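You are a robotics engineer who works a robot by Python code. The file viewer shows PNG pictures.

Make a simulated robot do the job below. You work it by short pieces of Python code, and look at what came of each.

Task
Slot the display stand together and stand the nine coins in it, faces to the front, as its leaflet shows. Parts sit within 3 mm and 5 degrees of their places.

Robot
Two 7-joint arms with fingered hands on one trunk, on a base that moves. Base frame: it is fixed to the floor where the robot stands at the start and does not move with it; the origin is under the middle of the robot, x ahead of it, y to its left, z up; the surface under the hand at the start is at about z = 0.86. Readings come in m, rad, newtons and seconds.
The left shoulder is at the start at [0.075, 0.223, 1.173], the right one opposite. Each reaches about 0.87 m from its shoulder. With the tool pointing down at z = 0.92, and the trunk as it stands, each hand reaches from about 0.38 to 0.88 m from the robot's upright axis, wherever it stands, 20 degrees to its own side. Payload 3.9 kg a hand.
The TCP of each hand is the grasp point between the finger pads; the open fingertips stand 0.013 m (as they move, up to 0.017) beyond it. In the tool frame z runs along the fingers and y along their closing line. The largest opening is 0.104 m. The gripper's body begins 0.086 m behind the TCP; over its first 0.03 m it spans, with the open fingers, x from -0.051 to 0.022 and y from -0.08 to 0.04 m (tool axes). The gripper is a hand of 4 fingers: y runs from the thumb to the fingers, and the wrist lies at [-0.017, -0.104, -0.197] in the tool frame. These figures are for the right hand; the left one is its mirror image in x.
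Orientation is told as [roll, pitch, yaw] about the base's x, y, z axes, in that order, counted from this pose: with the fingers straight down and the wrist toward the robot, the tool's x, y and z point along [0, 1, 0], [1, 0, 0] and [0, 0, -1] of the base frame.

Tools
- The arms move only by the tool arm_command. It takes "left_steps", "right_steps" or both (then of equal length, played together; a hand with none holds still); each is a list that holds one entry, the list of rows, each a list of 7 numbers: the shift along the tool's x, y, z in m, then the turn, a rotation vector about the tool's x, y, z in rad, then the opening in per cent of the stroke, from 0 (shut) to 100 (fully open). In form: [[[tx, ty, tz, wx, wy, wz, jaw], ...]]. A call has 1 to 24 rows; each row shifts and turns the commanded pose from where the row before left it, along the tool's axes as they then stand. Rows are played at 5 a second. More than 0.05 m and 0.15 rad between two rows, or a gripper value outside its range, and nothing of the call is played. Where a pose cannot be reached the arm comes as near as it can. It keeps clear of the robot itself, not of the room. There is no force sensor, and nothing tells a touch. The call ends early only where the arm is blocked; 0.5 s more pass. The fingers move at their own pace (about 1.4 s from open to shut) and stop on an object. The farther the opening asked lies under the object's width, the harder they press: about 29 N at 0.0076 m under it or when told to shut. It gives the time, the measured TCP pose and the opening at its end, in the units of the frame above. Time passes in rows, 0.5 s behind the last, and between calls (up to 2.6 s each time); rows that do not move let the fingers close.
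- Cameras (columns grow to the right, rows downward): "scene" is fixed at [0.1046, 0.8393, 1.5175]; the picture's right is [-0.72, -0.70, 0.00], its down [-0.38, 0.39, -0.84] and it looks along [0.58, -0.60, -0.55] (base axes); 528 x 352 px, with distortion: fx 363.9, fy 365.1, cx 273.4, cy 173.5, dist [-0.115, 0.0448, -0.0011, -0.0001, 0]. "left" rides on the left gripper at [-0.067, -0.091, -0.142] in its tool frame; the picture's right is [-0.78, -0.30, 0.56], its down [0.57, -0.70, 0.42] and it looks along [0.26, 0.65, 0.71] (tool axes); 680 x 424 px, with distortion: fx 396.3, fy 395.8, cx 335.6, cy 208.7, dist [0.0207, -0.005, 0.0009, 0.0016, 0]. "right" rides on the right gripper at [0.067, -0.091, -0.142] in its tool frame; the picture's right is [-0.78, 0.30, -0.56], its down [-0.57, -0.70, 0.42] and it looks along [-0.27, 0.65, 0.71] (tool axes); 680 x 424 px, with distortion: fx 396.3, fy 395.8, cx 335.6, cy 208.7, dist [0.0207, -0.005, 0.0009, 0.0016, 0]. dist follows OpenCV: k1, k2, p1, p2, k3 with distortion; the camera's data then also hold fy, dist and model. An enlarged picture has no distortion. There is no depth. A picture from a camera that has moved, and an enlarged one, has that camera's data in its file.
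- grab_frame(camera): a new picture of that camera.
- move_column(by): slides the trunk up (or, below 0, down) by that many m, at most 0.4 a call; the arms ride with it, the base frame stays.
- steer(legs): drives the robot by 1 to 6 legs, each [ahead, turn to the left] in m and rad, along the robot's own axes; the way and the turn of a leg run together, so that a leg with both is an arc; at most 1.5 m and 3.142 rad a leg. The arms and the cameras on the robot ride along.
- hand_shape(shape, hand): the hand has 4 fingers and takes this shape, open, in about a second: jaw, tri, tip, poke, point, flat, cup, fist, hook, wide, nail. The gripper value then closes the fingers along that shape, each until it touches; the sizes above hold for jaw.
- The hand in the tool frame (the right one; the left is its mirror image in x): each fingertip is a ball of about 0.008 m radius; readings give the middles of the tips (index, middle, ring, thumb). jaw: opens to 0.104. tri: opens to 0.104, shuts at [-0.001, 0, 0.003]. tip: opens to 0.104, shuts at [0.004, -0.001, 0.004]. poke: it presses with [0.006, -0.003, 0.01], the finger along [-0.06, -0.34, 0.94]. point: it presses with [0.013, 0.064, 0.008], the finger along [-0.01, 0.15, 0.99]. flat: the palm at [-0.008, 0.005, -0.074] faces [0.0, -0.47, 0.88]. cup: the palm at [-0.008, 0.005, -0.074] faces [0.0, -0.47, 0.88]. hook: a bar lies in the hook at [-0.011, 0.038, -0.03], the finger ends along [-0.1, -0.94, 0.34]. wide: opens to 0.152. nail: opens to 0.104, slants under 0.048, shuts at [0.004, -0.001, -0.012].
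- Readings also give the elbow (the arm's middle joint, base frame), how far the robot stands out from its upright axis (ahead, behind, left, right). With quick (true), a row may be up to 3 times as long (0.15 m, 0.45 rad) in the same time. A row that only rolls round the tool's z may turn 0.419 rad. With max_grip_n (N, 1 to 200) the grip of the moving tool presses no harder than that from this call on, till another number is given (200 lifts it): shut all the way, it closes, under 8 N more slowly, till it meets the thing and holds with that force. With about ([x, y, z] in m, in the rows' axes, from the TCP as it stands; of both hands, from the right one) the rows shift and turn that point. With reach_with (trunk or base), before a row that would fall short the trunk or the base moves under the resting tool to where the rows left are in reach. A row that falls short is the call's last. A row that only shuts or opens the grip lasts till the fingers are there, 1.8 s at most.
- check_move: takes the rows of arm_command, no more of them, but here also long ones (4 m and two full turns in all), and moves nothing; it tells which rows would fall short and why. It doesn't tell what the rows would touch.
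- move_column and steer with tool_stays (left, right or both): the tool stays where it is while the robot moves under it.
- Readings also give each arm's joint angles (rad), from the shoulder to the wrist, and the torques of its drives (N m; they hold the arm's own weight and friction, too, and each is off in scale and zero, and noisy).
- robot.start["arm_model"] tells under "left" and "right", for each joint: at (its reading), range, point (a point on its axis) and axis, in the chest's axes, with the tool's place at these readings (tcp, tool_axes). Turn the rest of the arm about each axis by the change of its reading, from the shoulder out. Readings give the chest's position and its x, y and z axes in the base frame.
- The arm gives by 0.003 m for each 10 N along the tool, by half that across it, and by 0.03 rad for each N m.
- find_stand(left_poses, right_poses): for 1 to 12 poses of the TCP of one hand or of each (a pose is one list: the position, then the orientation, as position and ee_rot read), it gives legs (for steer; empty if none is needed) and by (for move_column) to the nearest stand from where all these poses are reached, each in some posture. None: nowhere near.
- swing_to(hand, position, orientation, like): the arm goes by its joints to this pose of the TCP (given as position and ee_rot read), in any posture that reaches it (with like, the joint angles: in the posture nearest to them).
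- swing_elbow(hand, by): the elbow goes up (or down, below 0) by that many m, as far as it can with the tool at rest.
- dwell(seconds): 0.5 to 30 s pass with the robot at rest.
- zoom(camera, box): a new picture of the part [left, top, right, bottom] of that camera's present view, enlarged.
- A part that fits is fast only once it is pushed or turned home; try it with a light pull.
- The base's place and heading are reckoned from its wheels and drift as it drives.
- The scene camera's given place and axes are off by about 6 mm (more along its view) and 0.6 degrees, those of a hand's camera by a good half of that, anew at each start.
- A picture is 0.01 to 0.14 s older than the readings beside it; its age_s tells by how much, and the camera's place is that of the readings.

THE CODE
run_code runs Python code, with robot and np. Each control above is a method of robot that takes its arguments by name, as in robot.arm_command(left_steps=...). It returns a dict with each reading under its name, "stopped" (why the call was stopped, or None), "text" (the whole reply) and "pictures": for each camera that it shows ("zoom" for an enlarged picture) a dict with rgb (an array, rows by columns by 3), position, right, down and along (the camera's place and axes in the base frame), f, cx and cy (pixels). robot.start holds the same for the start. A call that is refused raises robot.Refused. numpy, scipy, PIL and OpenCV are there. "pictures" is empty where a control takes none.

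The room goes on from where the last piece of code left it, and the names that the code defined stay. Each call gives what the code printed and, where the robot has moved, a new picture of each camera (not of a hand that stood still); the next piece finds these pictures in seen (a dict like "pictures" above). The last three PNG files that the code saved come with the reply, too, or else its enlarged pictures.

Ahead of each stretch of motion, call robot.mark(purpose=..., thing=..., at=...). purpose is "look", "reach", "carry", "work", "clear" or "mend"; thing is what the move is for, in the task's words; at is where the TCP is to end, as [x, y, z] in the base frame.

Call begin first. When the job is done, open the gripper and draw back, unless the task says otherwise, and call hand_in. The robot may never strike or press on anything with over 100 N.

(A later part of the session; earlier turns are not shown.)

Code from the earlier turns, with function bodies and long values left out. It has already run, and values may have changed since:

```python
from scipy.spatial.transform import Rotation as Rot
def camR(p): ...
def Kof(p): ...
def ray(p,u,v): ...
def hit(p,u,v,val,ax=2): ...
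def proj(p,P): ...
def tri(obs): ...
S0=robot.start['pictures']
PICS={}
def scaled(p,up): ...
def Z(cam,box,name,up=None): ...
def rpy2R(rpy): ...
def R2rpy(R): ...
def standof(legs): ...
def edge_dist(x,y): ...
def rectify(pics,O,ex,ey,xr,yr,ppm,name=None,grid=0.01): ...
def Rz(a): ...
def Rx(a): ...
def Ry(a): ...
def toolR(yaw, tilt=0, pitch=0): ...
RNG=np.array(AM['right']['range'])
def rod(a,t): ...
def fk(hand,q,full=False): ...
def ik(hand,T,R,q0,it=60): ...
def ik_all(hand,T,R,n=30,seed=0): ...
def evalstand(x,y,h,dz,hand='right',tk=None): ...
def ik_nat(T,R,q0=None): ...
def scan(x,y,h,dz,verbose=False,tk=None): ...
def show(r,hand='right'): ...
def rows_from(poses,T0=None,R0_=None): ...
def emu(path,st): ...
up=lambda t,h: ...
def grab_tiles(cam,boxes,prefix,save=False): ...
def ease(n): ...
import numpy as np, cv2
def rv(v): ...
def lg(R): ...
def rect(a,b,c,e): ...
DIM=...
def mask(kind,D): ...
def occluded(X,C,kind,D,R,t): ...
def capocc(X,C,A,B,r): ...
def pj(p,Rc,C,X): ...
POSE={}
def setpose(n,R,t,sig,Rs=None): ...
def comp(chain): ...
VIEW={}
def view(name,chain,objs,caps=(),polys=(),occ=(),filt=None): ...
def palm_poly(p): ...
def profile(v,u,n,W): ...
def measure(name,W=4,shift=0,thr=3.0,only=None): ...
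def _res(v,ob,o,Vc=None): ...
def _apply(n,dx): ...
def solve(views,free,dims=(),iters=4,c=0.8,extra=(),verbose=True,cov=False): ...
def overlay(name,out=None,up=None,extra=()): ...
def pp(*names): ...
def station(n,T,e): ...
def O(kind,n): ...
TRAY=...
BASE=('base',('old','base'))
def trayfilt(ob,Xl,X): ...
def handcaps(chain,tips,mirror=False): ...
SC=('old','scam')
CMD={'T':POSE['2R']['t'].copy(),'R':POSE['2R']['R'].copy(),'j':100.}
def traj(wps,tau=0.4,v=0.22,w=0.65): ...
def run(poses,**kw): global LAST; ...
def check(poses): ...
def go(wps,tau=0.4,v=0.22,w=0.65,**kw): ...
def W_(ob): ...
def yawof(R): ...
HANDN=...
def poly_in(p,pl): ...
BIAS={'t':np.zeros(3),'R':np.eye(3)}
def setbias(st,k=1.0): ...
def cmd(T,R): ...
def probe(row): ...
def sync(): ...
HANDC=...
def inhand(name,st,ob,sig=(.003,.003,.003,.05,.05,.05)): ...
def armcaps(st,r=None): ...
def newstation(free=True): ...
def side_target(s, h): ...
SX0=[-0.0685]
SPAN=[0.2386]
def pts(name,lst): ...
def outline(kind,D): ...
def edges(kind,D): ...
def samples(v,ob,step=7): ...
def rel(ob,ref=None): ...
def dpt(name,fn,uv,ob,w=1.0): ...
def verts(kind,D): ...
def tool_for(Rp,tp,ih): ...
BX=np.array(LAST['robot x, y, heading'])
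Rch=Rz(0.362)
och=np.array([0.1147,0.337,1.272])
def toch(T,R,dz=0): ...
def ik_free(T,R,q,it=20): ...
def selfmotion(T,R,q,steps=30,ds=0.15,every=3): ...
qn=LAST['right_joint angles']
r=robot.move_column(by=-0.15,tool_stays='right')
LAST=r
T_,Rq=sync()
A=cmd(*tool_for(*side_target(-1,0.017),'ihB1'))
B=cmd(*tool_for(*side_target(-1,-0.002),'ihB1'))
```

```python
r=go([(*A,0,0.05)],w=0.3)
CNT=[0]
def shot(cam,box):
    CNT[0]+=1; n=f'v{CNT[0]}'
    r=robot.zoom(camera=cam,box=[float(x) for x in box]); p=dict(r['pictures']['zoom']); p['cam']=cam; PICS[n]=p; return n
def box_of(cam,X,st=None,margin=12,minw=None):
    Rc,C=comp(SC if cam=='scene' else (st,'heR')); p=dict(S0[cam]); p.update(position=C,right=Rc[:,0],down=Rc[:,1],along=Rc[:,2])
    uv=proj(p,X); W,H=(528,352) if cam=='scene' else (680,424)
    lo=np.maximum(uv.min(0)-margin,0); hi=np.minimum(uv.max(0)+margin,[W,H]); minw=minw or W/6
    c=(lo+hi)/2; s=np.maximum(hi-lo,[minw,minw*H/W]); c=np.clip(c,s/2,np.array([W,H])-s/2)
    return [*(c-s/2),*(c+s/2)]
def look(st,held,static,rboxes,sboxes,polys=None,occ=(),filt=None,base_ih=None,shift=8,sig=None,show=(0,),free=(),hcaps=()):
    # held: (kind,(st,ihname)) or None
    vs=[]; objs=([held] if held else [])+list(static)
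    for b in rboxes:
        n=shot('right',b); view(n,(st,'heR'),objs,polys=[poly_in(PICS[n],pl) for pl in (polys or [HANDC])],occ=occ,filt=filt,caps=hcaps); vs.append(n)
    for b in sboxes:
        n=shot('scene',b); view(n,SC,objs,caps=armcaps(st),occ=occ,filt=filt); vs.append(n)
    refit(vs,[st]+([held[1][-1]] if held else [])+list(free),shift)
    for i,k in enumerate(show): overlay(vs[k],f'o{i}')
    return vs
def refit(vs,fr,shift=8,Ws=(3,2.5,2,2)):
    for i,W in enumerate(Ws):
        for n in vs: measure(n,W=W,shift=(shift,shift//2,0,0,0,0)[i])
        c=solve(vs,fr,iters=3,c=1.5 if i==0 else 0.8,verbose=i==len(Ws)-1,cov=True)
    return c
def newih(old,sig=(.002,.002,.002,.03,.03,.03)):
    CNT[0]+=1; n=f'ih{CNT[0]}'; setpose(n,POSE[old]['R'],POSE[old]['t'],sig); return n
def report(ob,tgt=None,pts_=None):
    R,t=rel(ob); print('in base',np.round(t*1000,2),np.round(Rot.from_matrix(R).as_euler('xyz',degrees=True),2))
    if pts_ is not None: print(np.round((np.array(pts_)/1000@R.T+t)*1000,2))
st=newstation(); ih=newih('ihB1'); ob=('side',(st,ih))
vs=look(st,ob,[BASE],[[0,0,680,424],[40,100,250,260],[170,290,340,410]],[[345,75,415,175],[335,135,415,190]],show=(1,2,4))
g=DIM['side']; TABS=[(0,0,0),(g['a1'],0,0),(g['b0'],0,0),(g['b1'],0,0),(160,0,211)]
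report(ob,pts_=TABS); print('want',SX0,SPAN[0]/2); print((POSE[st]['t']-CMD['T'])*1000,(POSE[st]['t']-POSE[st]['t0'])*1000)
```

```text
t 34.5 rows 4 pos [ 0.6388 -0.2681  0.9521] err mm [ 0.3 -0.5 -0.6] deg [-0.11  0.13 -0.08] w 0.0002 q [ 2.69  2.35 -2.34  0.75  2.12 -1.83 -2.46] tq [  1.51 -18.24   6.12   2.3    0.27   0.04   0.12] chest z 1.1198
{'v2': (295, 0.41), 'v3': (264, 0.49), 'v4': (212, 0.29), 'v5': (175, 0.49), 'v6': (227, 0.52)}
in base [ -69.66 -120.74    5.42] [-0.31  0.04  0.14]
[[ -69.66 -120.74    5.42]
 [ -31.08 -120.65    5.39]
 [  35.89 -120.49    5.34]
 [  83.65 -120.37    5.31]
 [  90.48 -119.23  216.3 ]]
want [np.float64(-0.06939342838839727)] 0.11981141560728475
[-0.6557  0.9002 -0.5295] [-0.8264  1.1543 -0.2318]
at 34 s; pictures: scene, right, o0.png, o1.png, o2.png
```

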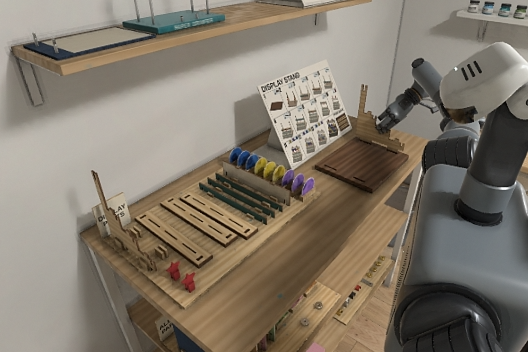

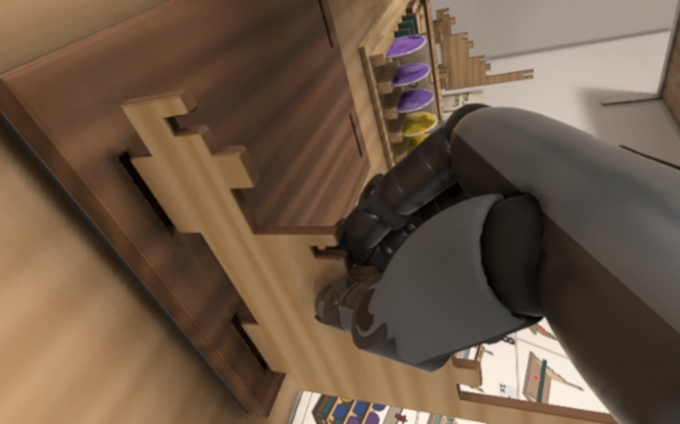

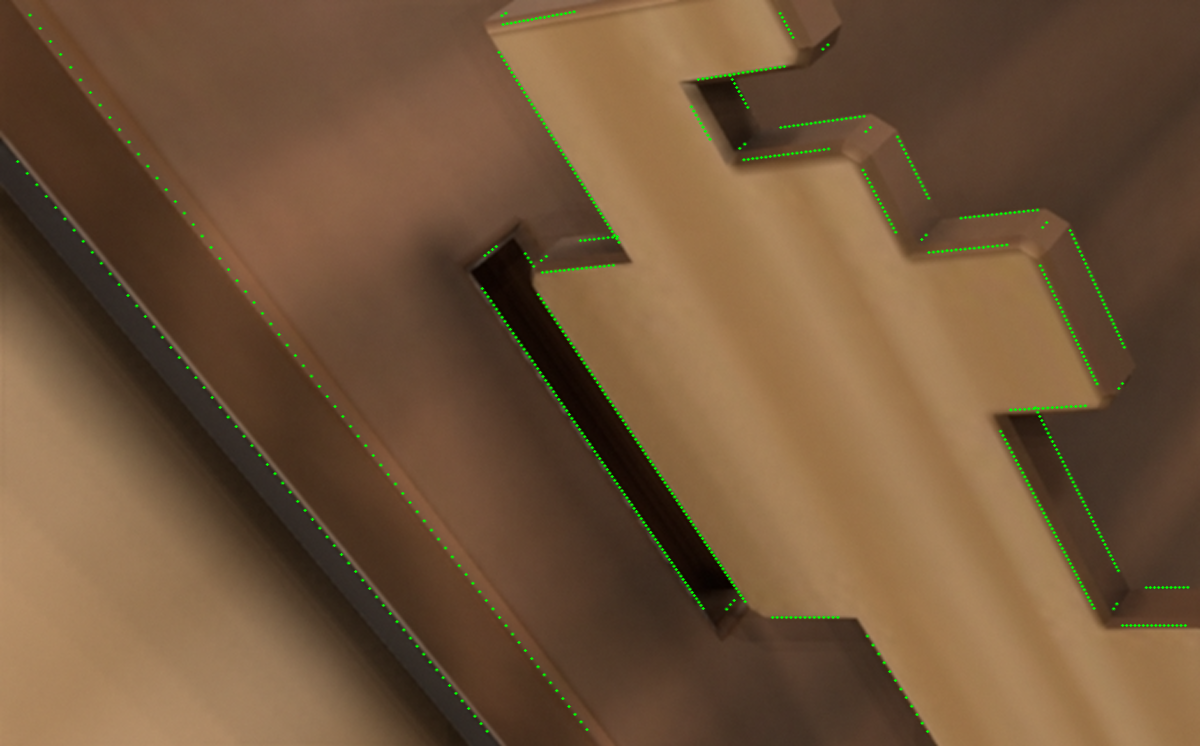

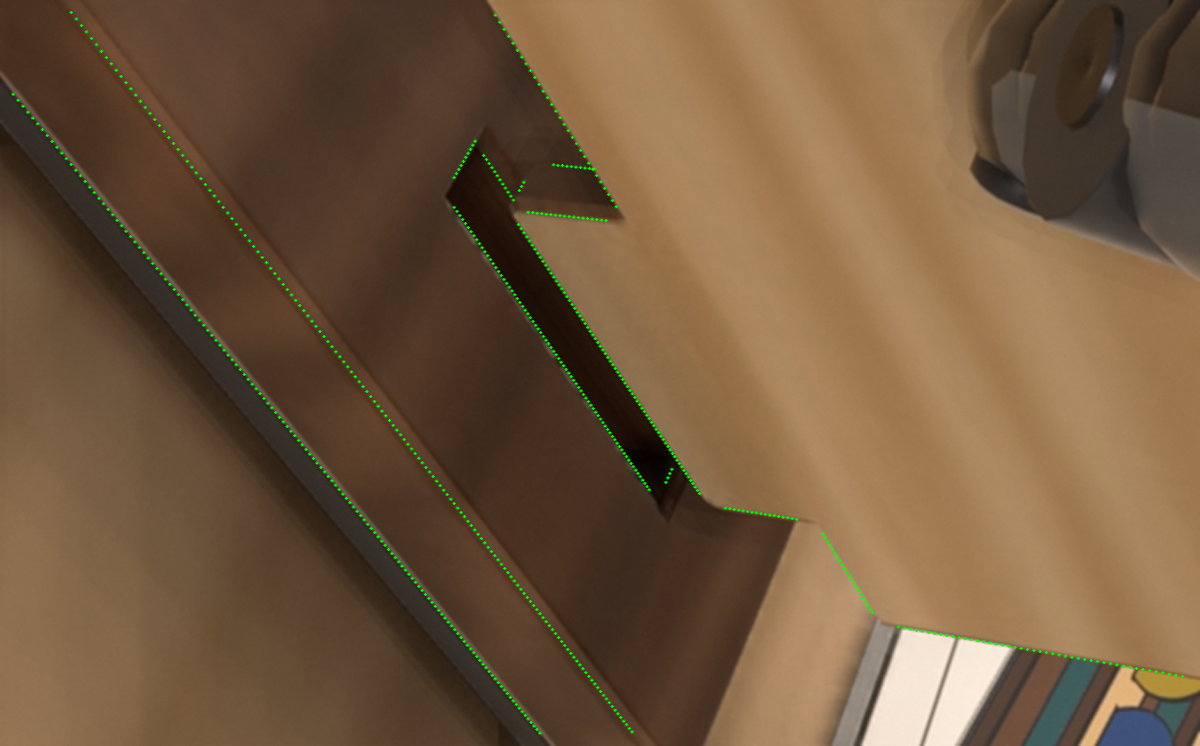

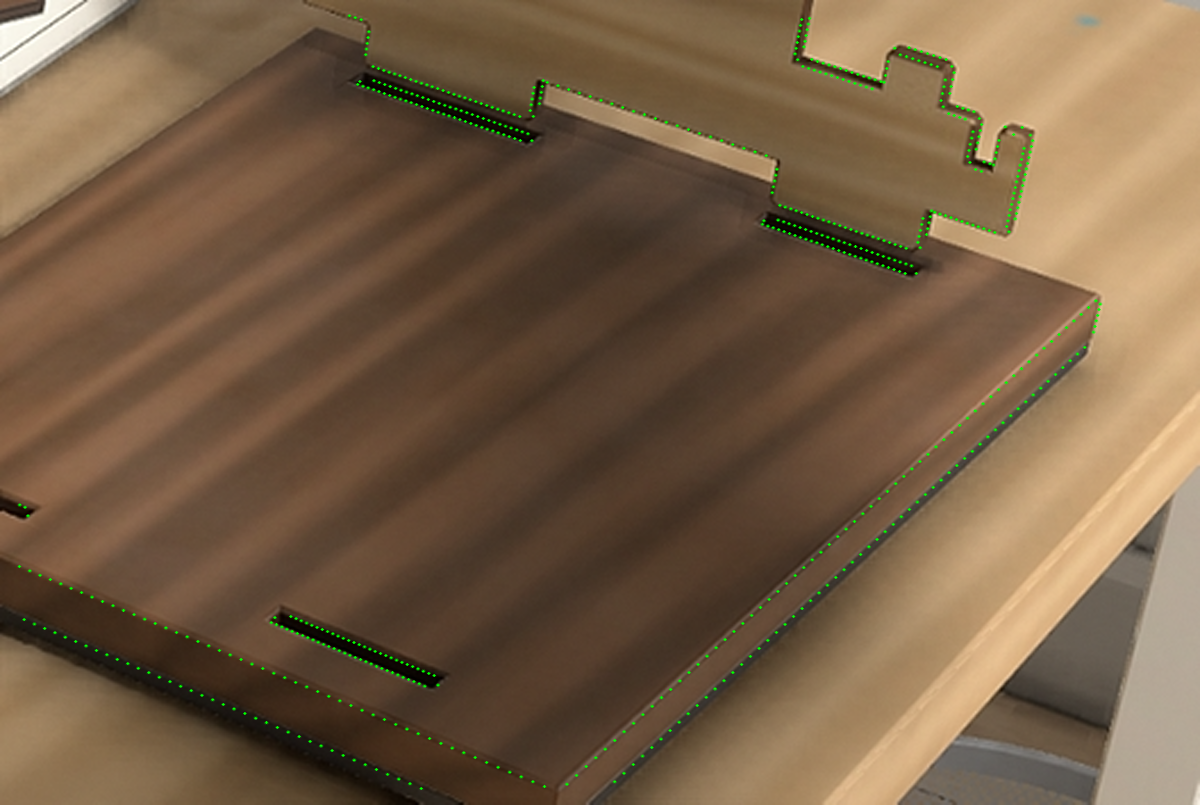

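```python
def scenefix(n):
    CNT[0]+=1; j=f'j{CNT[0]}'; setpose(j,np.eye(3),[0,0,0],[1e-6]*3+[.002,.002,1e-6]); VIEW[n]['chain']=SC+(j,); return j
for box in ([312,135,412,202],[312,135,412,202],[335,135,415,190],[312,150,372,190]):
    n=shot('scene',box); view(n,SC,[BASE],occ=[ob]); j=scenefix(n); refit([n],[j],3,(3,2)); print(box,PICS[n]['f'],PICS[n]['cx'],PICS[n]['cy'],lg(POSE[j]['R'])*1000)
for n in ('s4a','s7','s7b'):
    VIEW['tmp']=dict(VIEW[n]); VIEW['tmp']['obs']={}; VIEW['tmp']['objs']=[BASE]; VIEW['tmp']['occ']=[o for o in VIEW[n]['objs'] if o!=BASE]; j=scenefix('tmp'); refit(['tmp'],[j],3,(3,2)); print(n,lg(POSE[j]['R'])*1000)
```

```text
{'v7': (158, 0.26)}
[312, 135, 412, 202] 1877.2 -199.6 202.7 [-0.1287  0.0415 -0.    ]
{'v9': (158, 0.25)}
[312, 135, 412, 202] 1877.2 -199.6 202.7 [-0.1287  0.0403 -0.    ]
{'v11': (141, 0.54)}
[335, 135, 415, 190] 2307.3 -389.1 247.4 [-0.2486  0.0614 -0.    ]
{'v13': (136, 0.25)}
[312, 150, 372, 190] 3160.1 -336.0 207.1 [-0.0677  0.1674 -0.    ]
{'tmp': (158, 0.2)}
s4a [ 0.068   0.0104 -0.    ]
{'tmp': (84, 0.26)}
s7 [-0.0518 -0.4377  0.    ]
{'tmp': (34, 0.29)}
s7b [-0.0259 -0.0416 -0.    ]
at 34 s; pictures: 189_zoom.png, 190_zoom.png, 191_zoom.png
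```

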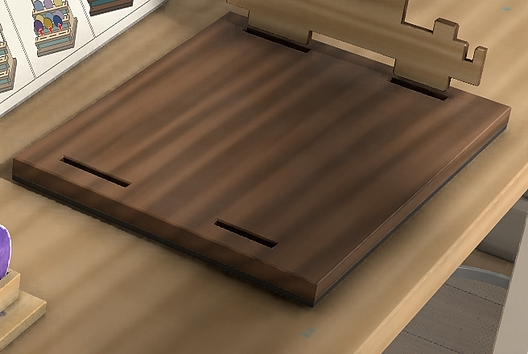

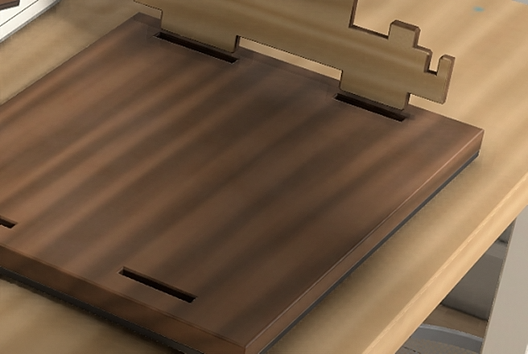

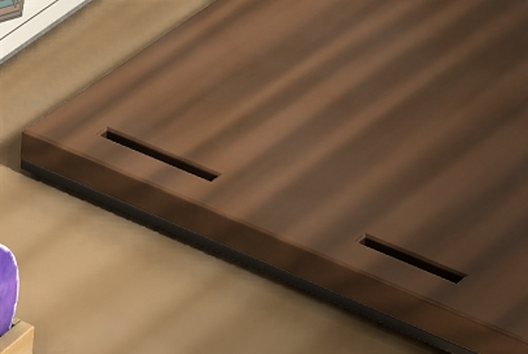

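```python
setbias(st)
robot.mark(purpose='work',thing='first side panel into the base slots',at=list(map(float,B[0])))
A1=cmd(*tool_for(*side_target(-1,0.0135),ih)); B=cmd(*tool_for(*side_target(-1,-0.0015),ih))
r=go([(*A1,0,0.015),(*B,0,0.02)],tau=0.2)
st=newstation(False); ih=newih(ih,(.004,.004,.004,.04,.04,.04)); ob=('side',(st,ih))
vs=look(st,ob,[BASE],[[0,0,680,424],[40,100,250,260],[170,290,340,410]],[[345,80,415,180]],show=(1,2,3),shift=12)
report(ob,pts_=TABS); print((POSE[st]['t']-CMD['T'])*1000,(POSE[st]['t']-POSE[st]['t0'])*1000)
```

```text
t 36.0 rows 7 pos [ 0.6395 -0.2677  0.9353] err mm [ 0.8 -0.5  1.5] deg [ 0.01 -0.37  0.15] w 0.0002 q [ 2.75  2.37 -2.4   0.71  2.1  -1.82 -2.5 ] tq [  1.51 -17.7    4.77   1.5   -0.13   0.01   0.13] chest z 1.1199
{'v19': (255, 0.46), 'v20': (180, 0.82), 'v21': (170, 0.24), 'v22': (160, 0.64)}
in base [ -68.61 -120.81  -11.1 ] [-0.   -0.15  0.14]
[[ -68.61 -120.81  -11.1 ]
 [ -30.03 -120.71  -10.99]
 [  36.94 -120.54  -10.82]
 [  84.7  -120.42  -10.69]
 [  90.82 -120.39  200.33]]
[0.0642 0.2747 1.7401] [-0.7695  0.805   0.2561]
at 36 s; pictures: scene, right, o0.png, o1.png, o2.png
```

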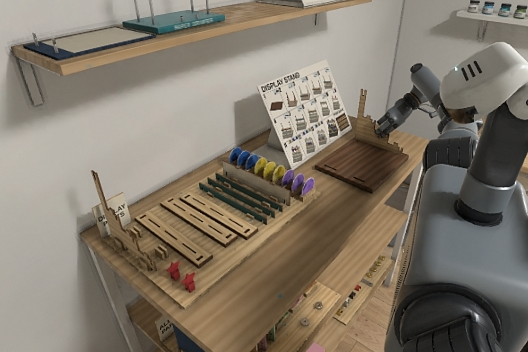

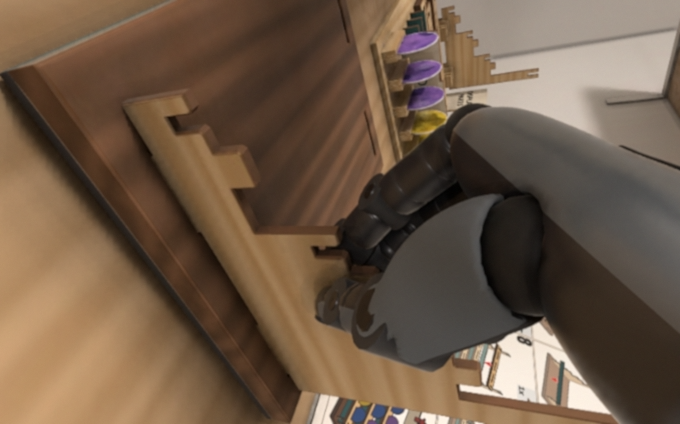

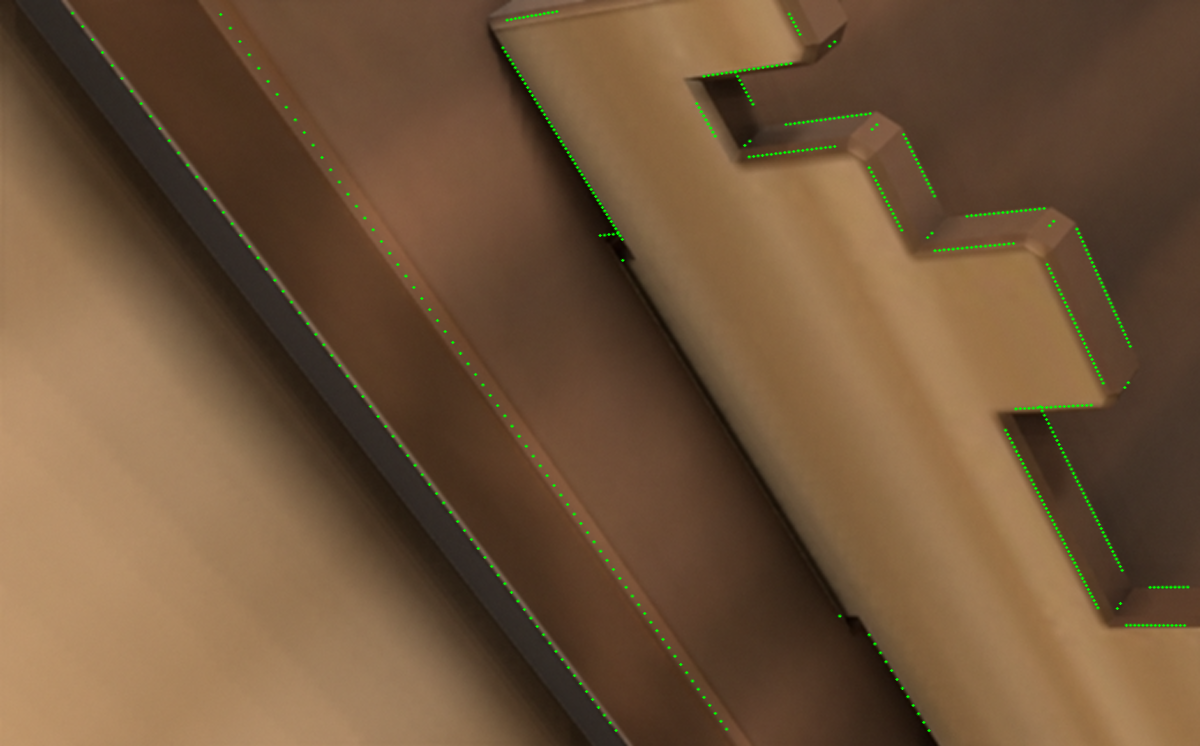

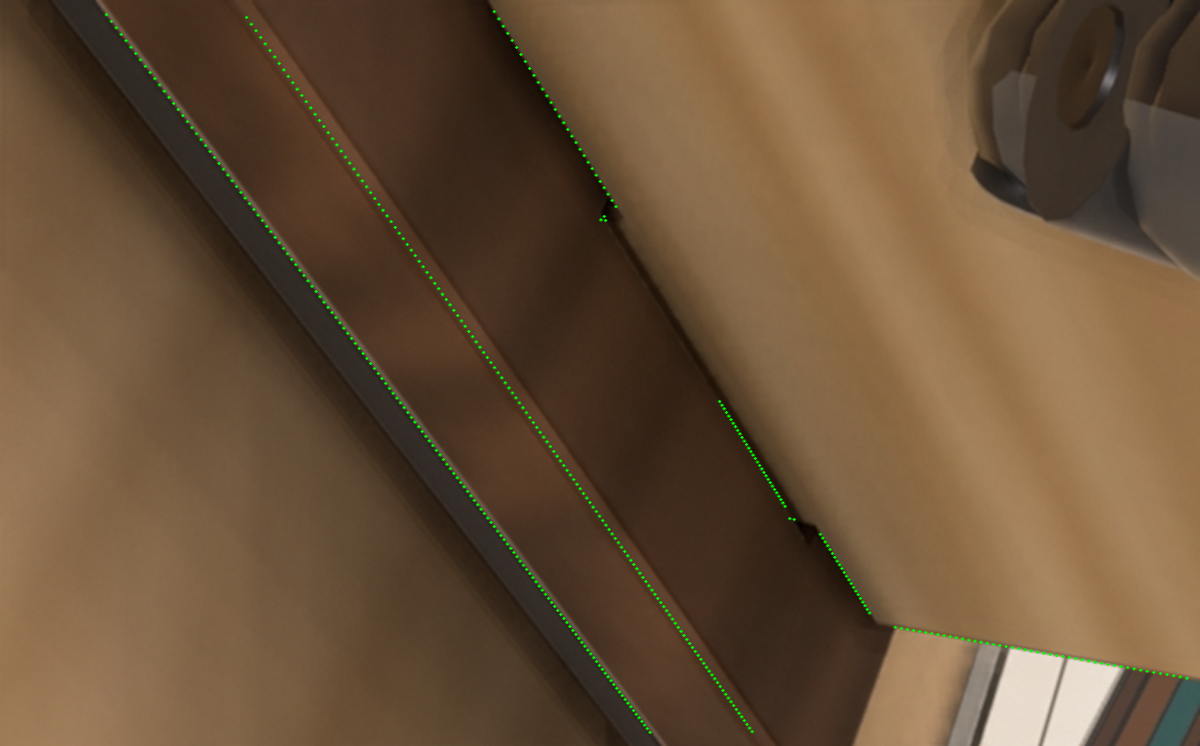

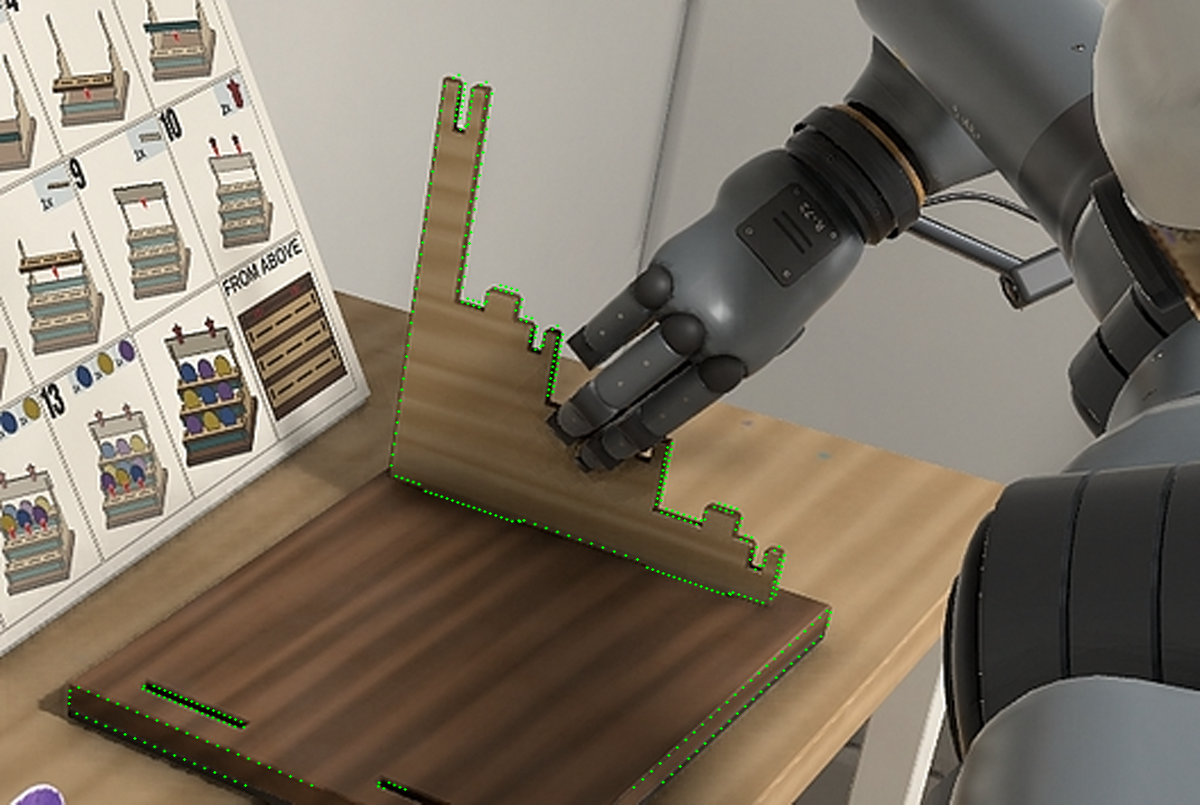

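```python
r=go([(CMD['T']+[0,0,-0.003],CMD['R'],0,0.015)],tau=0.2)
st=newstation(False); ih=newih(ih,(.004,.004,.004,.04,.04,.04)); ob=('side',(st,ih))
vs=look(st,ob,[BASE],[[0,0,680,424],[40,100,250,260],[170,290,340,410]],[[345,80,415,180]],show=(1,),shift=6)
report(ob,pts_=TABS); print((POSE[st]['t']-CMD['T'])*1000,(POSE[st]['t']-POSE[st]['t0'])*1000)
```

```text
t 36.6 rows 2 pos [ 0.6385 -0.2662  0.9347] err mm [-0.2  1.   3.9] deg [-0.11 -0.38  0.21] w 0.0002 q [ 2.76  2.37 -2.4   0.71  2.1  -1.82 -2.5 ] tq [  0.93 -15.55   3.38   1.89  -0.55  -0.05   0.11] chest z 1.1207
{'v24': (255, 0.46), 'v25': (179, 0.95), 'v26': (170, 0.28), 'v27': (159, 0.69)}
in base [ -68.76 -120.98  -11.01] [-0.67 -0.07  0.21]
[[ -68.76 -120.98  -11.01]
 [ -30.18 -120.84  -10.96]
 [  36.79 -120.59  -10.88]
 [  84.55 -120.42  -10.81]
 [  90.95 -117.92  200.18]]
[-0.1247  0.9108  4.4069] [ 0.0416 -0.0589  0.523 ]
at 37 s; pictures: scene, o0.png
```

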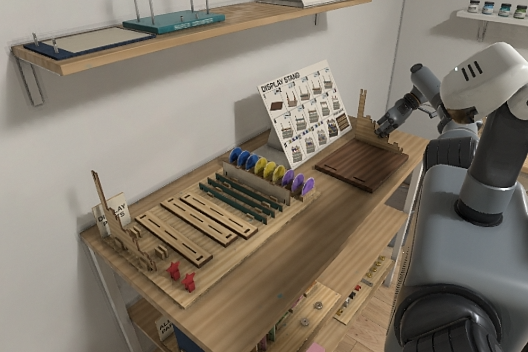

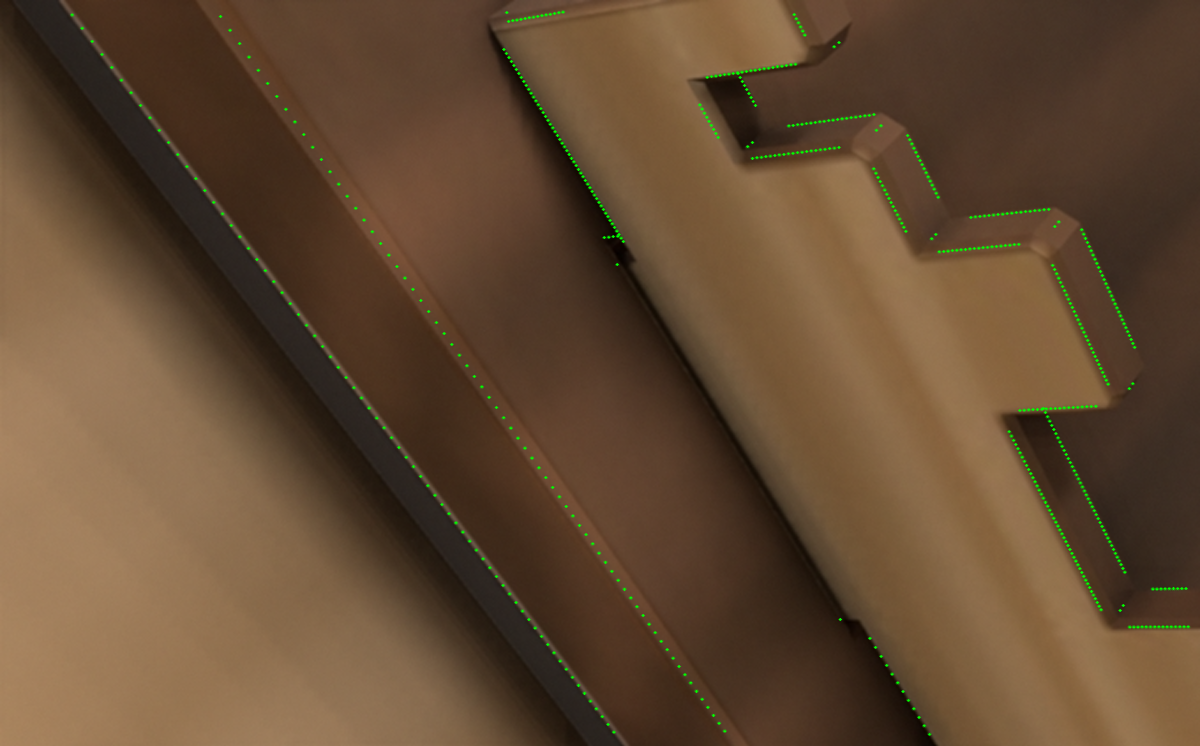

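```python
R_,t_=W_(TRAY[0]); print(t_,yawof(R_))
G_side=np.array([0.075,0.0,0.061])
Tg=t_+R_@G_side; Rg=toolR(yawof(R_)+90,-35); pre=Tg-Rg[:,2]*0.065
T0=CMD['T']+[0,0,0.004]; R0c=CMD['R'].copy()
back=[(T0-R0c[:,2]*0.085,R0c,24,0.12),([0.60,-0.15,1.05],toolR(96,-35),24),([0.66,0.05,1.06],toolR(95,-35),24),([0.70,0.3,1.06],toolR(95,-35),24),(pre-Rg[:,2]*0.05,Rg,24),(pre,Rg,22,0.12)]
Rp,tp=side_target(1,0.03); hov=tp+Rp@np.array([0.075,0,0.0617]); Rh=toolR(98.7,-37)
fw=[(Tg,Rg,22),(Tg+[0,0,0.06],Rg,22),([0.72,0.3,1.04],toolR(95,-35),0),([0.65,0.06,1.04],toolR(96,-35),0),(hov,Rh,0),(hov-[0,0,0.03],Rh,0)]
print(check(traj(back)))
print(robot.check_move(right_steps=[rows_from([(w[0],w[1],20) for w in back+fw])])['text'])
```

```text
[0.7104 0.6272 0.8738] 5.49526246145497
right hand would fall short: row 5, 6 (row 5: joint 2, 5 at its end (1 is at the shoulder); short by 0.022 m and 0.0 rad; another posture of the arm reaches the last pose; with reach_with the robot looks for a place from which the rows are in reach)
right hand would fall short: row 3 (row 3: joint 2, 5 at its end (1 is at the shoulder); short by 0.178 m and 0.017 rad; another posture of the arm reaches the last pose; with reach_with the robot looks for a place from which the rows are in reach)
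right fingertips at the last pose, as now bent (base frame): [[0.618, -0.022, 0.926], [0.632, -0.021, 0.937], [0.608, -0.036, 1.003], [0.625, -0.035, 0.932]]
at 37 s; pictures: scene
```

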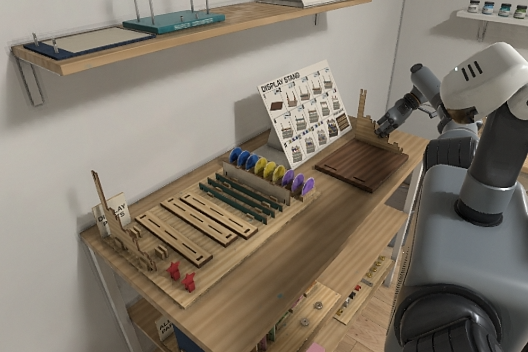

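```python
def simpath(q,poses,oz,gain=0.0,rest=None,lam=1e-4,sub=3,wl=0.0,T0=None):
    q=np.array(q,float); o=np.array([och[0],och[1],oz]); out=[]
    Tp,Rp=fk('right',q); off=None
    for T,R,*_ in poses:
        Tl,Rl=Rch.T@(np.array(T)-o),Rch.T@R; dR=lg(Rl@Rp.T)
        for s in range(1,sub+1):
            Ts,Rs=Tp+(Tl-Tp)*s/sub,rv(dR*s/sub)@Rp
            for it in range(3):
                t,r,pts,axs=fk('right',q,True); e=np.r_[Ts-t,0.3*lg(Rs@r.T)]; J=np.vstack([np.cross(axs,t-pts).T,0.3*axs.T])
                Ji=J.T@np.linalg.inv(J@J.T+lam*np.eye(6)); dq=Ji@e
                if it==0:
                    g=np.zeros(7)
                    if rest is not None: g=gain*(rest-q)/sub
                    m=np.minimum(q-RNG[:,0],RNG[:,1]-q); g=g-wl*np.sign(q-RNG.mean(1))*np.maximum(0,0.35-m)/sub
                    dq+=(np.eye(7)-Ji@J)@g
                q=q+dq
        Tp,Rp=Tl,Rl; out.append((q.copy(),Rch@pts[3]+o))
    return out
sv=dict(CMD); CMD.update(T=np.array([0.7906,0.589,0.9371]),R=toolR(95.7,-35),j=0)
hov1=np.array([0.644,-0.2617,0.9683]); Rh1=toolR(93.4,-35); T1=CMD['T']; R1=CMD['R']
ps=traj([(T1+[0,-0.001,0.05],R1,0,0.07),(T1+[-0.02,-0.06,0.09],R1,0),([0.72,0.3,1.04],toolR(95,-35),0),([0.65,0.02,1.04],toolR(94,-35),0),(hov1+[0,0.01,0.04],Rh1,0),(hov1,Rh1,0,0.1)],v=0.235)
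CMD.update(sv)
qa=[0.95,0.51,-1.09,1.33,0.74,-0.64,-0.4]
for kw in (dict(),dict(wl=0.3),dict(gain=0.05,rest=RNG.mean(1)),dict(gain=0.05,rest=np.array(qa))):
    o=simpath(qa,ps,1.272,**kw); print(kw.keys()); 
    for q,e in o[::4]+[o[-1]]: print('  ',np.round(q,2),np.round(e,2))
```

```text
dict_keys([])
   [ 0.95  0.52 -1.09  1.34  0.74 -0.65 -0.4 ] [0.53 0.17 1.14]
   [ 0.97  0.63 -1.04  1.52  0.79 -0.76 -0.38] [0.54 0.15 1.16]
   [ 0.7   1.17 -0.86  2.08  0.91 -0.74 -0.37] [ 0.49 -0.01  1.2 ]
   [ 0.38  1.94 -0.74  2.35  1.47 -0.21 -0.71] [ 0.38 -0.09  1.37]
   [ 0.99  2.31 -1.46  2.15  2.9  -0.55 -2.25] [ 0.29 -0.1   1.41]
   [ 1.12  2.24 -1.82  1.58  3.08 -1.01 -2.65] [ 0.3  -0.11  1.39]
   [ 0.9   1.73 -2.19  0.66  3.67 -1.53 -2.97] [ 0.41 -0.09  1.31]
   [ 0.77  1.65 -2.17  0.55  3.77 -1.57 -2.99] [ 0.42 -0.09  1.29]
dict_keys(['wl'])
   [ 0.95  0.52 -1.09  1.34  0.74 -0.65 -0.4 ] [0.53 0.17 1.14]
   [ 0.97  0.63 -1.04  1.52  0.79 -0.76 -0.38] [0.54 0.15 1.16]
   [ 0.7   1.17 -0.86  2.08  0.91 -0.74 -0.37] [ 0.49 -0.01  1.2 ]
   [ 0.37  1.94 -0.74  2.35  1.47 -0.21 -0.71] [ 0.38 -0.09  1.37]
   [ 1.03  2.31 -1.49  2.16  2.87 -0.55 -2.23] [ 0.29 -0.1   1.41]
   [ 1.32  2.27 -1.94  1.6   2.96 -1.01 -2.57] [ 0.29 -0.11  1.38]
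   [ 0.97  1.71 -2.34  0.64  3.74 -1.55 -2.99] [ 0.42 -0.09  1.31]
   [ 0.71  1.67 -2.03  0.57  3.7  -1.55 -2.97] [ 0.41 -0.09  1.29]
dict_keys(['gain', 'rest'])
   [ 0.95  0.51 -1.08  1.34  0.73 -0.66 -0.4 ] [0.53 0.17 1.14]
   [ 0.95  0.61 -1.    1.52  0.77 -0.78 -0.4 ] [0.54 0.15 1.15]
   [ 0.65  1.13 -0.8   2.07  0.91 -0.78 -0.41] [ 0.49 -0.01  1.19]
   [ 0.24  1.95 -0.6   2.34  1.48 -0.21 -0.71] [ 0.38 -0.09  1.37]
   [ 1.05  2.31 -1.51  2.16  2.86 -0.55 -2.22] [ 0.29 -0.1   1.41]
   [ 1.33  2.28 -1.95  1.6   2.95 -1.01 -2.57] [ 0.29 -0.11  1.38]
   [ 0.95  1.72 -2.29  0.65  3.71 -1.54 -2.98] [ 0.41 -0.09  1.31]
   [ 0.68  1.68 -1.98  0.58  3.67 -1.54 -2.97] [ 0.41 -0.09  1.29]
dict_keys(['gain', 'rest'])
   [ 0.95  0.52 -1.09  1.34  0.74 -0.65 -0.4 ] [0.53 0.17 1.14]
   [ 0.97  0.63 -1.04  1.52  0.79 -0.76 -0.38] [0.54 0.15 1.16]
   [ 0.7   1.17 -0.86  2.08  0.91 -0.74 -0.37] [ 0.49 -0.01  1.2 ]
   [ 0.41  1.94 -0.77  2.35  1.47 -0.21 -0.71] [ 0.38 -0.09  1.37]
   [ 1.12  2.31 -1.57  2.17  2.8  -0.55 -2.18] [ 0.28 -0.1   1.4 ]
   [ 1.41  2.29 -1.99  1.6   2.9  -1.01 -2.54] [ 0.28 -0.11  1.37]
   [ 1.01  1.69 -2.41  0.63  3.78 -1.56 -3.  ] [ 0.42 -0.09  1.31]
   [ 0.77  1.65 -2.16  0.55  3.77 -1.57 -2.99] [ 0.42 -0.09  1.29]
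at 37 s; pictures: none, as the robot has not moved
```

```python
qn=np.array(LAST['right_joint angles']); Tret=T0-R0c[:,2]*0.075
qr=simpath(qn,[(Tret,R0c)],1.12,sub=10)[-1][0]; print(qr)
def postures(T,R,oz,seed=(0.9,0.5,-1.0,1.5,0.7,-0.8,-0.3),steps=24,every=2):
    o=np.array([och[0],och[1],oz]); Tl,Rl=Rch.T@(np.array(T)-o),Rch.T@R
    q,e,_=ik('right',Tl,Rl,seed); res=[]
    for q,e in selfmotion(Tl,Rl,q,steps=steps,every=every):
        e=e+[0,0,oz-och[2]]; m=np.minimum(q-RNG[:,0],RNG[:,1]-q).min()
        if m>0: res.append((q,e,m))
    return res
via=pre-Rg[:,2]*0.06
for q,e,m in postures(via,Rg,1.272): print(np.round(q,2),np.round(e,2),round(m,2))
def preview(q0,q1,oz):
    o=np.array([och[0],och[1],oz]); a=Rch@fk('right',q0)[0]+o; b=Rch@fk('right',q1)[0]+o
    for s in np.linspace(0,1,11):
        T,R,pts,_=fk('right',q0+(q1-q0)*s,True); T=Rch@T+o; u=(b-a)/np.linalg.norm(b-a)
        print(round(s,1),'tcp',np.round(T,2),'wrist',np.round(Rch@pts[5]+o,2),'elb',np.round(Rch@pts[3]+o,2),'dev',round(np.linalg.norm(np.cross(T-a,u)),2))
ps_=postures(via,Rg,1.272); q1=min(ps_,key=lambda a:abs(a[1][2]-1.08))[0]; print(q1); preview(qr,q1,1.272)
```

```text
[ 2.4222  2.4263 -2.0101  0.9033  2.134  -1.914  -2.3743]
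[ 2.03  0.51 -2.39  1.47 -0.25 -0.08  1.9 ] [0.52 0.26 1.42] 0.17
[ 2.02  0.53 -2.37  1.51 -0.06 -0.12  1.68] [0.53 0.25 1.41] 0.2
[ 1.99  0.55 -2.33  1.55  0.13 -0.16  1.45] [0.53 0.24 1.41] 0.24
[ 1.95  0.58 -2.27  1.58  0.3  -0.21  1.23] [0.54 0.24 1.4 ] 0.3
[ 1.89  0.62 -2.18  1.62  0.45 -0.27  1.01] [0.54 0.22 1.39] 0.38
[ 1.81  0.65 -2.07  1.64  0.58 -0.34  0.79] [0.55 0.21 1.37] 0.5
[ 1.71  0.69 -1.92  1.66  0.67 -0.43  0.59] [0.56 0.2  1.35] 0.64
[ 1.58  0.71 -1.76  1.67  0.72 -0.53  0.41] [0.57 0.19 1.31] 0.81
[ 1.44  0.7  -1.58  1.67  0.74 -0.63  0.25] [0.57 0.18 1.28] 0.84
[ 1.29  0.67 -1.4   1.66  0.72 -0.74  0.1 ] [0.56 0.17 1.24] 0.85
[ 1.15  0.61 -1.21  1.66  0.69 -0.84 -0.04] [0.55 0.17 1.2 ] 0.86
[ 1.01  0.52 -1.04  1.64  0.64 -0.94 -0.18] [0.54 0.18 1.16] 0.87
[ 0.89  0.41 -0.88  1.62  0.56 -1.04 -0.33] [0.52 0.19 1.12] 0.81
[ 0.8   0.27 -0.73  1.6   0.47 -1.12 -0.47] [0.49 0.21 1.09] 0.67
[ 0.72  0.11 -0.59  1.57  0.36 -1.19 -0.62] [0.46 0.24 1.07] 0.51
[ 0.66 -0.05 -0.45  1.55  0.24 -1.24 -0.77] [0.43 0.27 1.06] 0.35
[ 0.62 -0.22 -0.31  1.52  0.11 -1.27 -0.93] [0.39 0.3  1.06] 0.18
[ 0.61 -0.39 -0.16  1.49 -0.02 -1.28 -1.07] [0.36 0.33 1.06] 0.01
[ 0.717   0.1116 -0.5853  1.5744  0.3595 -1.1914 -0.623 ]
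0.0 tcp [ 0.59 -0.28  1.15] wrist [ 0.51 -0.4   1.31] elb [ 0.3  -0.12  1.28] dev 0.0
0.1 tcp [ 0.64 -0.29  1.24] wrist [ 0.58 -0.34  1.44] elb [ 0.33 -0.11  1.34] dev 0.1
0.2 tcp [ 0.72 -0.25  1.31] wrist [ 0.66 -0.24  1.52] elb [ 0.38 -0.09  1.38] dev 0.2
0.3 tcp [ 0.8  -0.17  1.35] wrist [ 0.75 -0.11  1.55] elb [ 0.43 -0.06  1.4 ] dev 0.29
0.4 tcp [ 0.88 -0.06  1.34] wrist [0.81 0.04 1.52] elb [ 0.48 -0.01  1.4 ] dev 0.34
0.5 tcp [0.93 0.08 1.29] wrist [0.83 0.18 1.46] elb [0.53 0.04 1.36] dev 0.34
0.6 tcp [0.94 0.23 1.21] wrist [0.82 0.3  1.38] elb [0.55 0.08 1.31] dev 0.31
0.7 tcp [0.91 0.36 1.13] wrist [0.78 0.4  1.31] elb [0.56 0.13 1.25] dev 0.24
0.8 tcp [0.85 0.48 1.07] wrist [0.72 0.46 1.25] elb [0.55 0.17 1.18] dev 0.15
0.9 tcp [0.77 0.57 1.04] wrist [0.67 0.5  1.22] elb [0.51 0.21 1.12] dev 0.07
1.0 tcp [0.71 0.63 1.04] wrist [0.63 0.51 1.21] elb [0.46 0.24 1.07] dev 0.0
at 37 s; pictures: none, as the robot has not moved
```

```python
def chk_list(wps,dz=0,first=0):
    W2=[(np.array(w[0])-([0,0,dz] if i>=first else [0,0,0]),)+tuple(w[1:]) for i,w in enumerate(wps)]
    return check(traj(W2))
for dz in (0,0.08,0.15,0.22):
  for nm,mid in {'a':[([0.62,-0.15,1.07],toolR(96,-35),24),([0.66,0.05,1.06],toolR(95,-35),24),([0.72,0.3,1.05],toolR(95,-35),24)],
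               'b':[([0.66,-0.15,1.10],toolR(90,-30),24),([0.70,0.05,1.08],toolR(85,-25),24),([0.74,0.3,1.06],toolR(90,-30),24)],
               'c':[([0.58,-0.15,1.05],toolR(70,-20),24),([0.64,0.05,1.06],toolR(60,-10),24),([0.70,0.3,1.06],toolR(80,-25),24)]}.items():
    print(dz,nm,chk_list([(Tret,R0c,24,0.12)]+mid+[(via,Rg,24),(pre,Rg,22),(Tg,Rg,22)],dz,1)[:150])
```

```text
0 a every row is in reach
0 b every row is in reach
0 c right hand would fall short: row 5, 6, 7, 8, 9, 10, 11 (row 5: joint 2, 5 at its end (1 is at the shoulder); short by 0.048 m and 0.175 rad; another p
0.08 a every row is in reach
0.08 b every row is in reach
0.08 c right hand would fall short: row 5, 6, 7 (row 5: joint 2, 5 at its end (1 is at the shoulder); short by 0.02 m and 0.07 rad; another posture of the ar
0.15 a every row is in reach
0.15 b every row is in reach
0.15 c every row is in reach
0.22 a every row is in reach
0.22 b every row is in reach
0.22 c every row is in reach
at 37 s; pictures: scene
```

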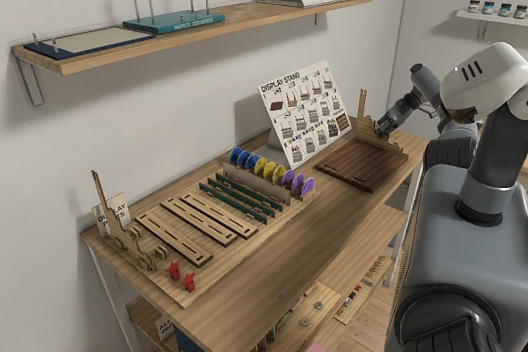

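```python
robot.mark(purpose='clear',thing='first side panel',at=list(map(float,Tret)))
T0=CMD['T']+[0,0,0.0035]
poses=[(T0,R0c,0.0),(T0,R0c,24.0)]; sv=dict(CMD); CMD.update(T=T0,j=24.0); poses+=traj([(Tret,R0c,24,0.12)]); CMD.update(sv)
r=run(poses)
def column(by,stays=False):
    global LAST
    r=robot.move_column(by=by,tool_stays='right') if stays else robot.move_column(by=by); LAST=r; och[2]+=by
    CMD['T'],CMD['R']=sync(); print('column',r['chest position'],r['right_position'],CMD['T'],np.round(r['right_joint angles'],2),r['stopped']); return r
robot.mark(purpose='reach',thing='second side panel',at=list(map(float,Tg)))
column(0.15); och[2]=1.272
BIAS['t']*=0; BIAS['R']=np.eye(3)
r=go([([0.62,-0.15,1.09],toolR(96,-35),24),([0.66,0.05,1.06],toolR(95,-35),24),([0.72,0.3,1.05],toolR(95,-35),24),(via+[0,-0.02,0],Rg,24),(pre,Rg,22,0.15)],v=0.24)
print(r['right_elbow'])
st=newstation()
# the placed side, seen by the scene camera
Rp,tp=side_target(-1,0.001); Rb_,tb_=W_(BASE); setpose('sR',np.eye(3),Rb_.T@(tp-tb_),[.001,.001,.001,.03,.003,.005]); SR=('side',BASE[1]+('sR',))
vs=look(st,None,[TRAY[0],TRAY[2]],[[0,0,680,424],[100,130,420,424]],[],polys=[HANDN],filt=trayfilt,show=(0,))
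R_,t_=W_(TRAY[0]); Rs,ts=comp((st,)); print('tcp in side frame',R_.T@(ts-t_)*1000)
n=shot('scene',[312,80,415,200]); view(n,SC,[BASE,SR]); refit([n],['sR'],5); report(SR,pts_=TABS); overlay(n,'o1'); vR=n
```

```text
t 39.5 rows 8 pos [ 0.5936 -0.2769  0.9949] err mm [-0.8 -0.9  0.2] deg [-0.07 -0.26  0.1 ] w 0.0257 q [ 2.32  2.4  -2.04  0.9   2.25 -1.87 -2.41] tq [  0.42 -13.9    6.43   1.05   0.28  -0.03   0.07] chest z 1.1241
column [0.1146, 0.3361, 1.2694] [0.5936, -0.2756, 1.1438] [ 0.5941 -0.2763  1.1447] [ 2.28  2.39 -2.04  0.9   2.28 -1.86 -2.42] None
t 47.2 rows 24 pos [0.7461 0.6327 0.9873] err mm [-1.8  2.  -0.7] deg [-0.08  0.22 -0.27] w 0.0244 q [ 1.34  0.6  -1.57  1.46  0.73 -0.55  0.15] tq [17.92  4.36  8.8  -0.21 -1.06  0.46  0.18] chest z 1.2716
[0.5647, 0.1902, 1.2432]
{'v28': (101, 0.23), 'v29': (146, 0.27)}
tcp in side frame [ 37.773    0.0153 113.8135]
{'v30': (162, 0.42)}
in base [ -68.99 -119.73  -10.88] [-0.4   0.01  0.06]
[[ -68.99 -119.73  -10.88]
 [ -30.41 -119.69  -10.88]
 [  36.57 -119.62  -10.9 ]
 [  84.32 -119.57  -10.91]
 [  91.05 -118.11  200.09]]
at 47 s; pictures: scene, right, left, o0.png, o1.png
```

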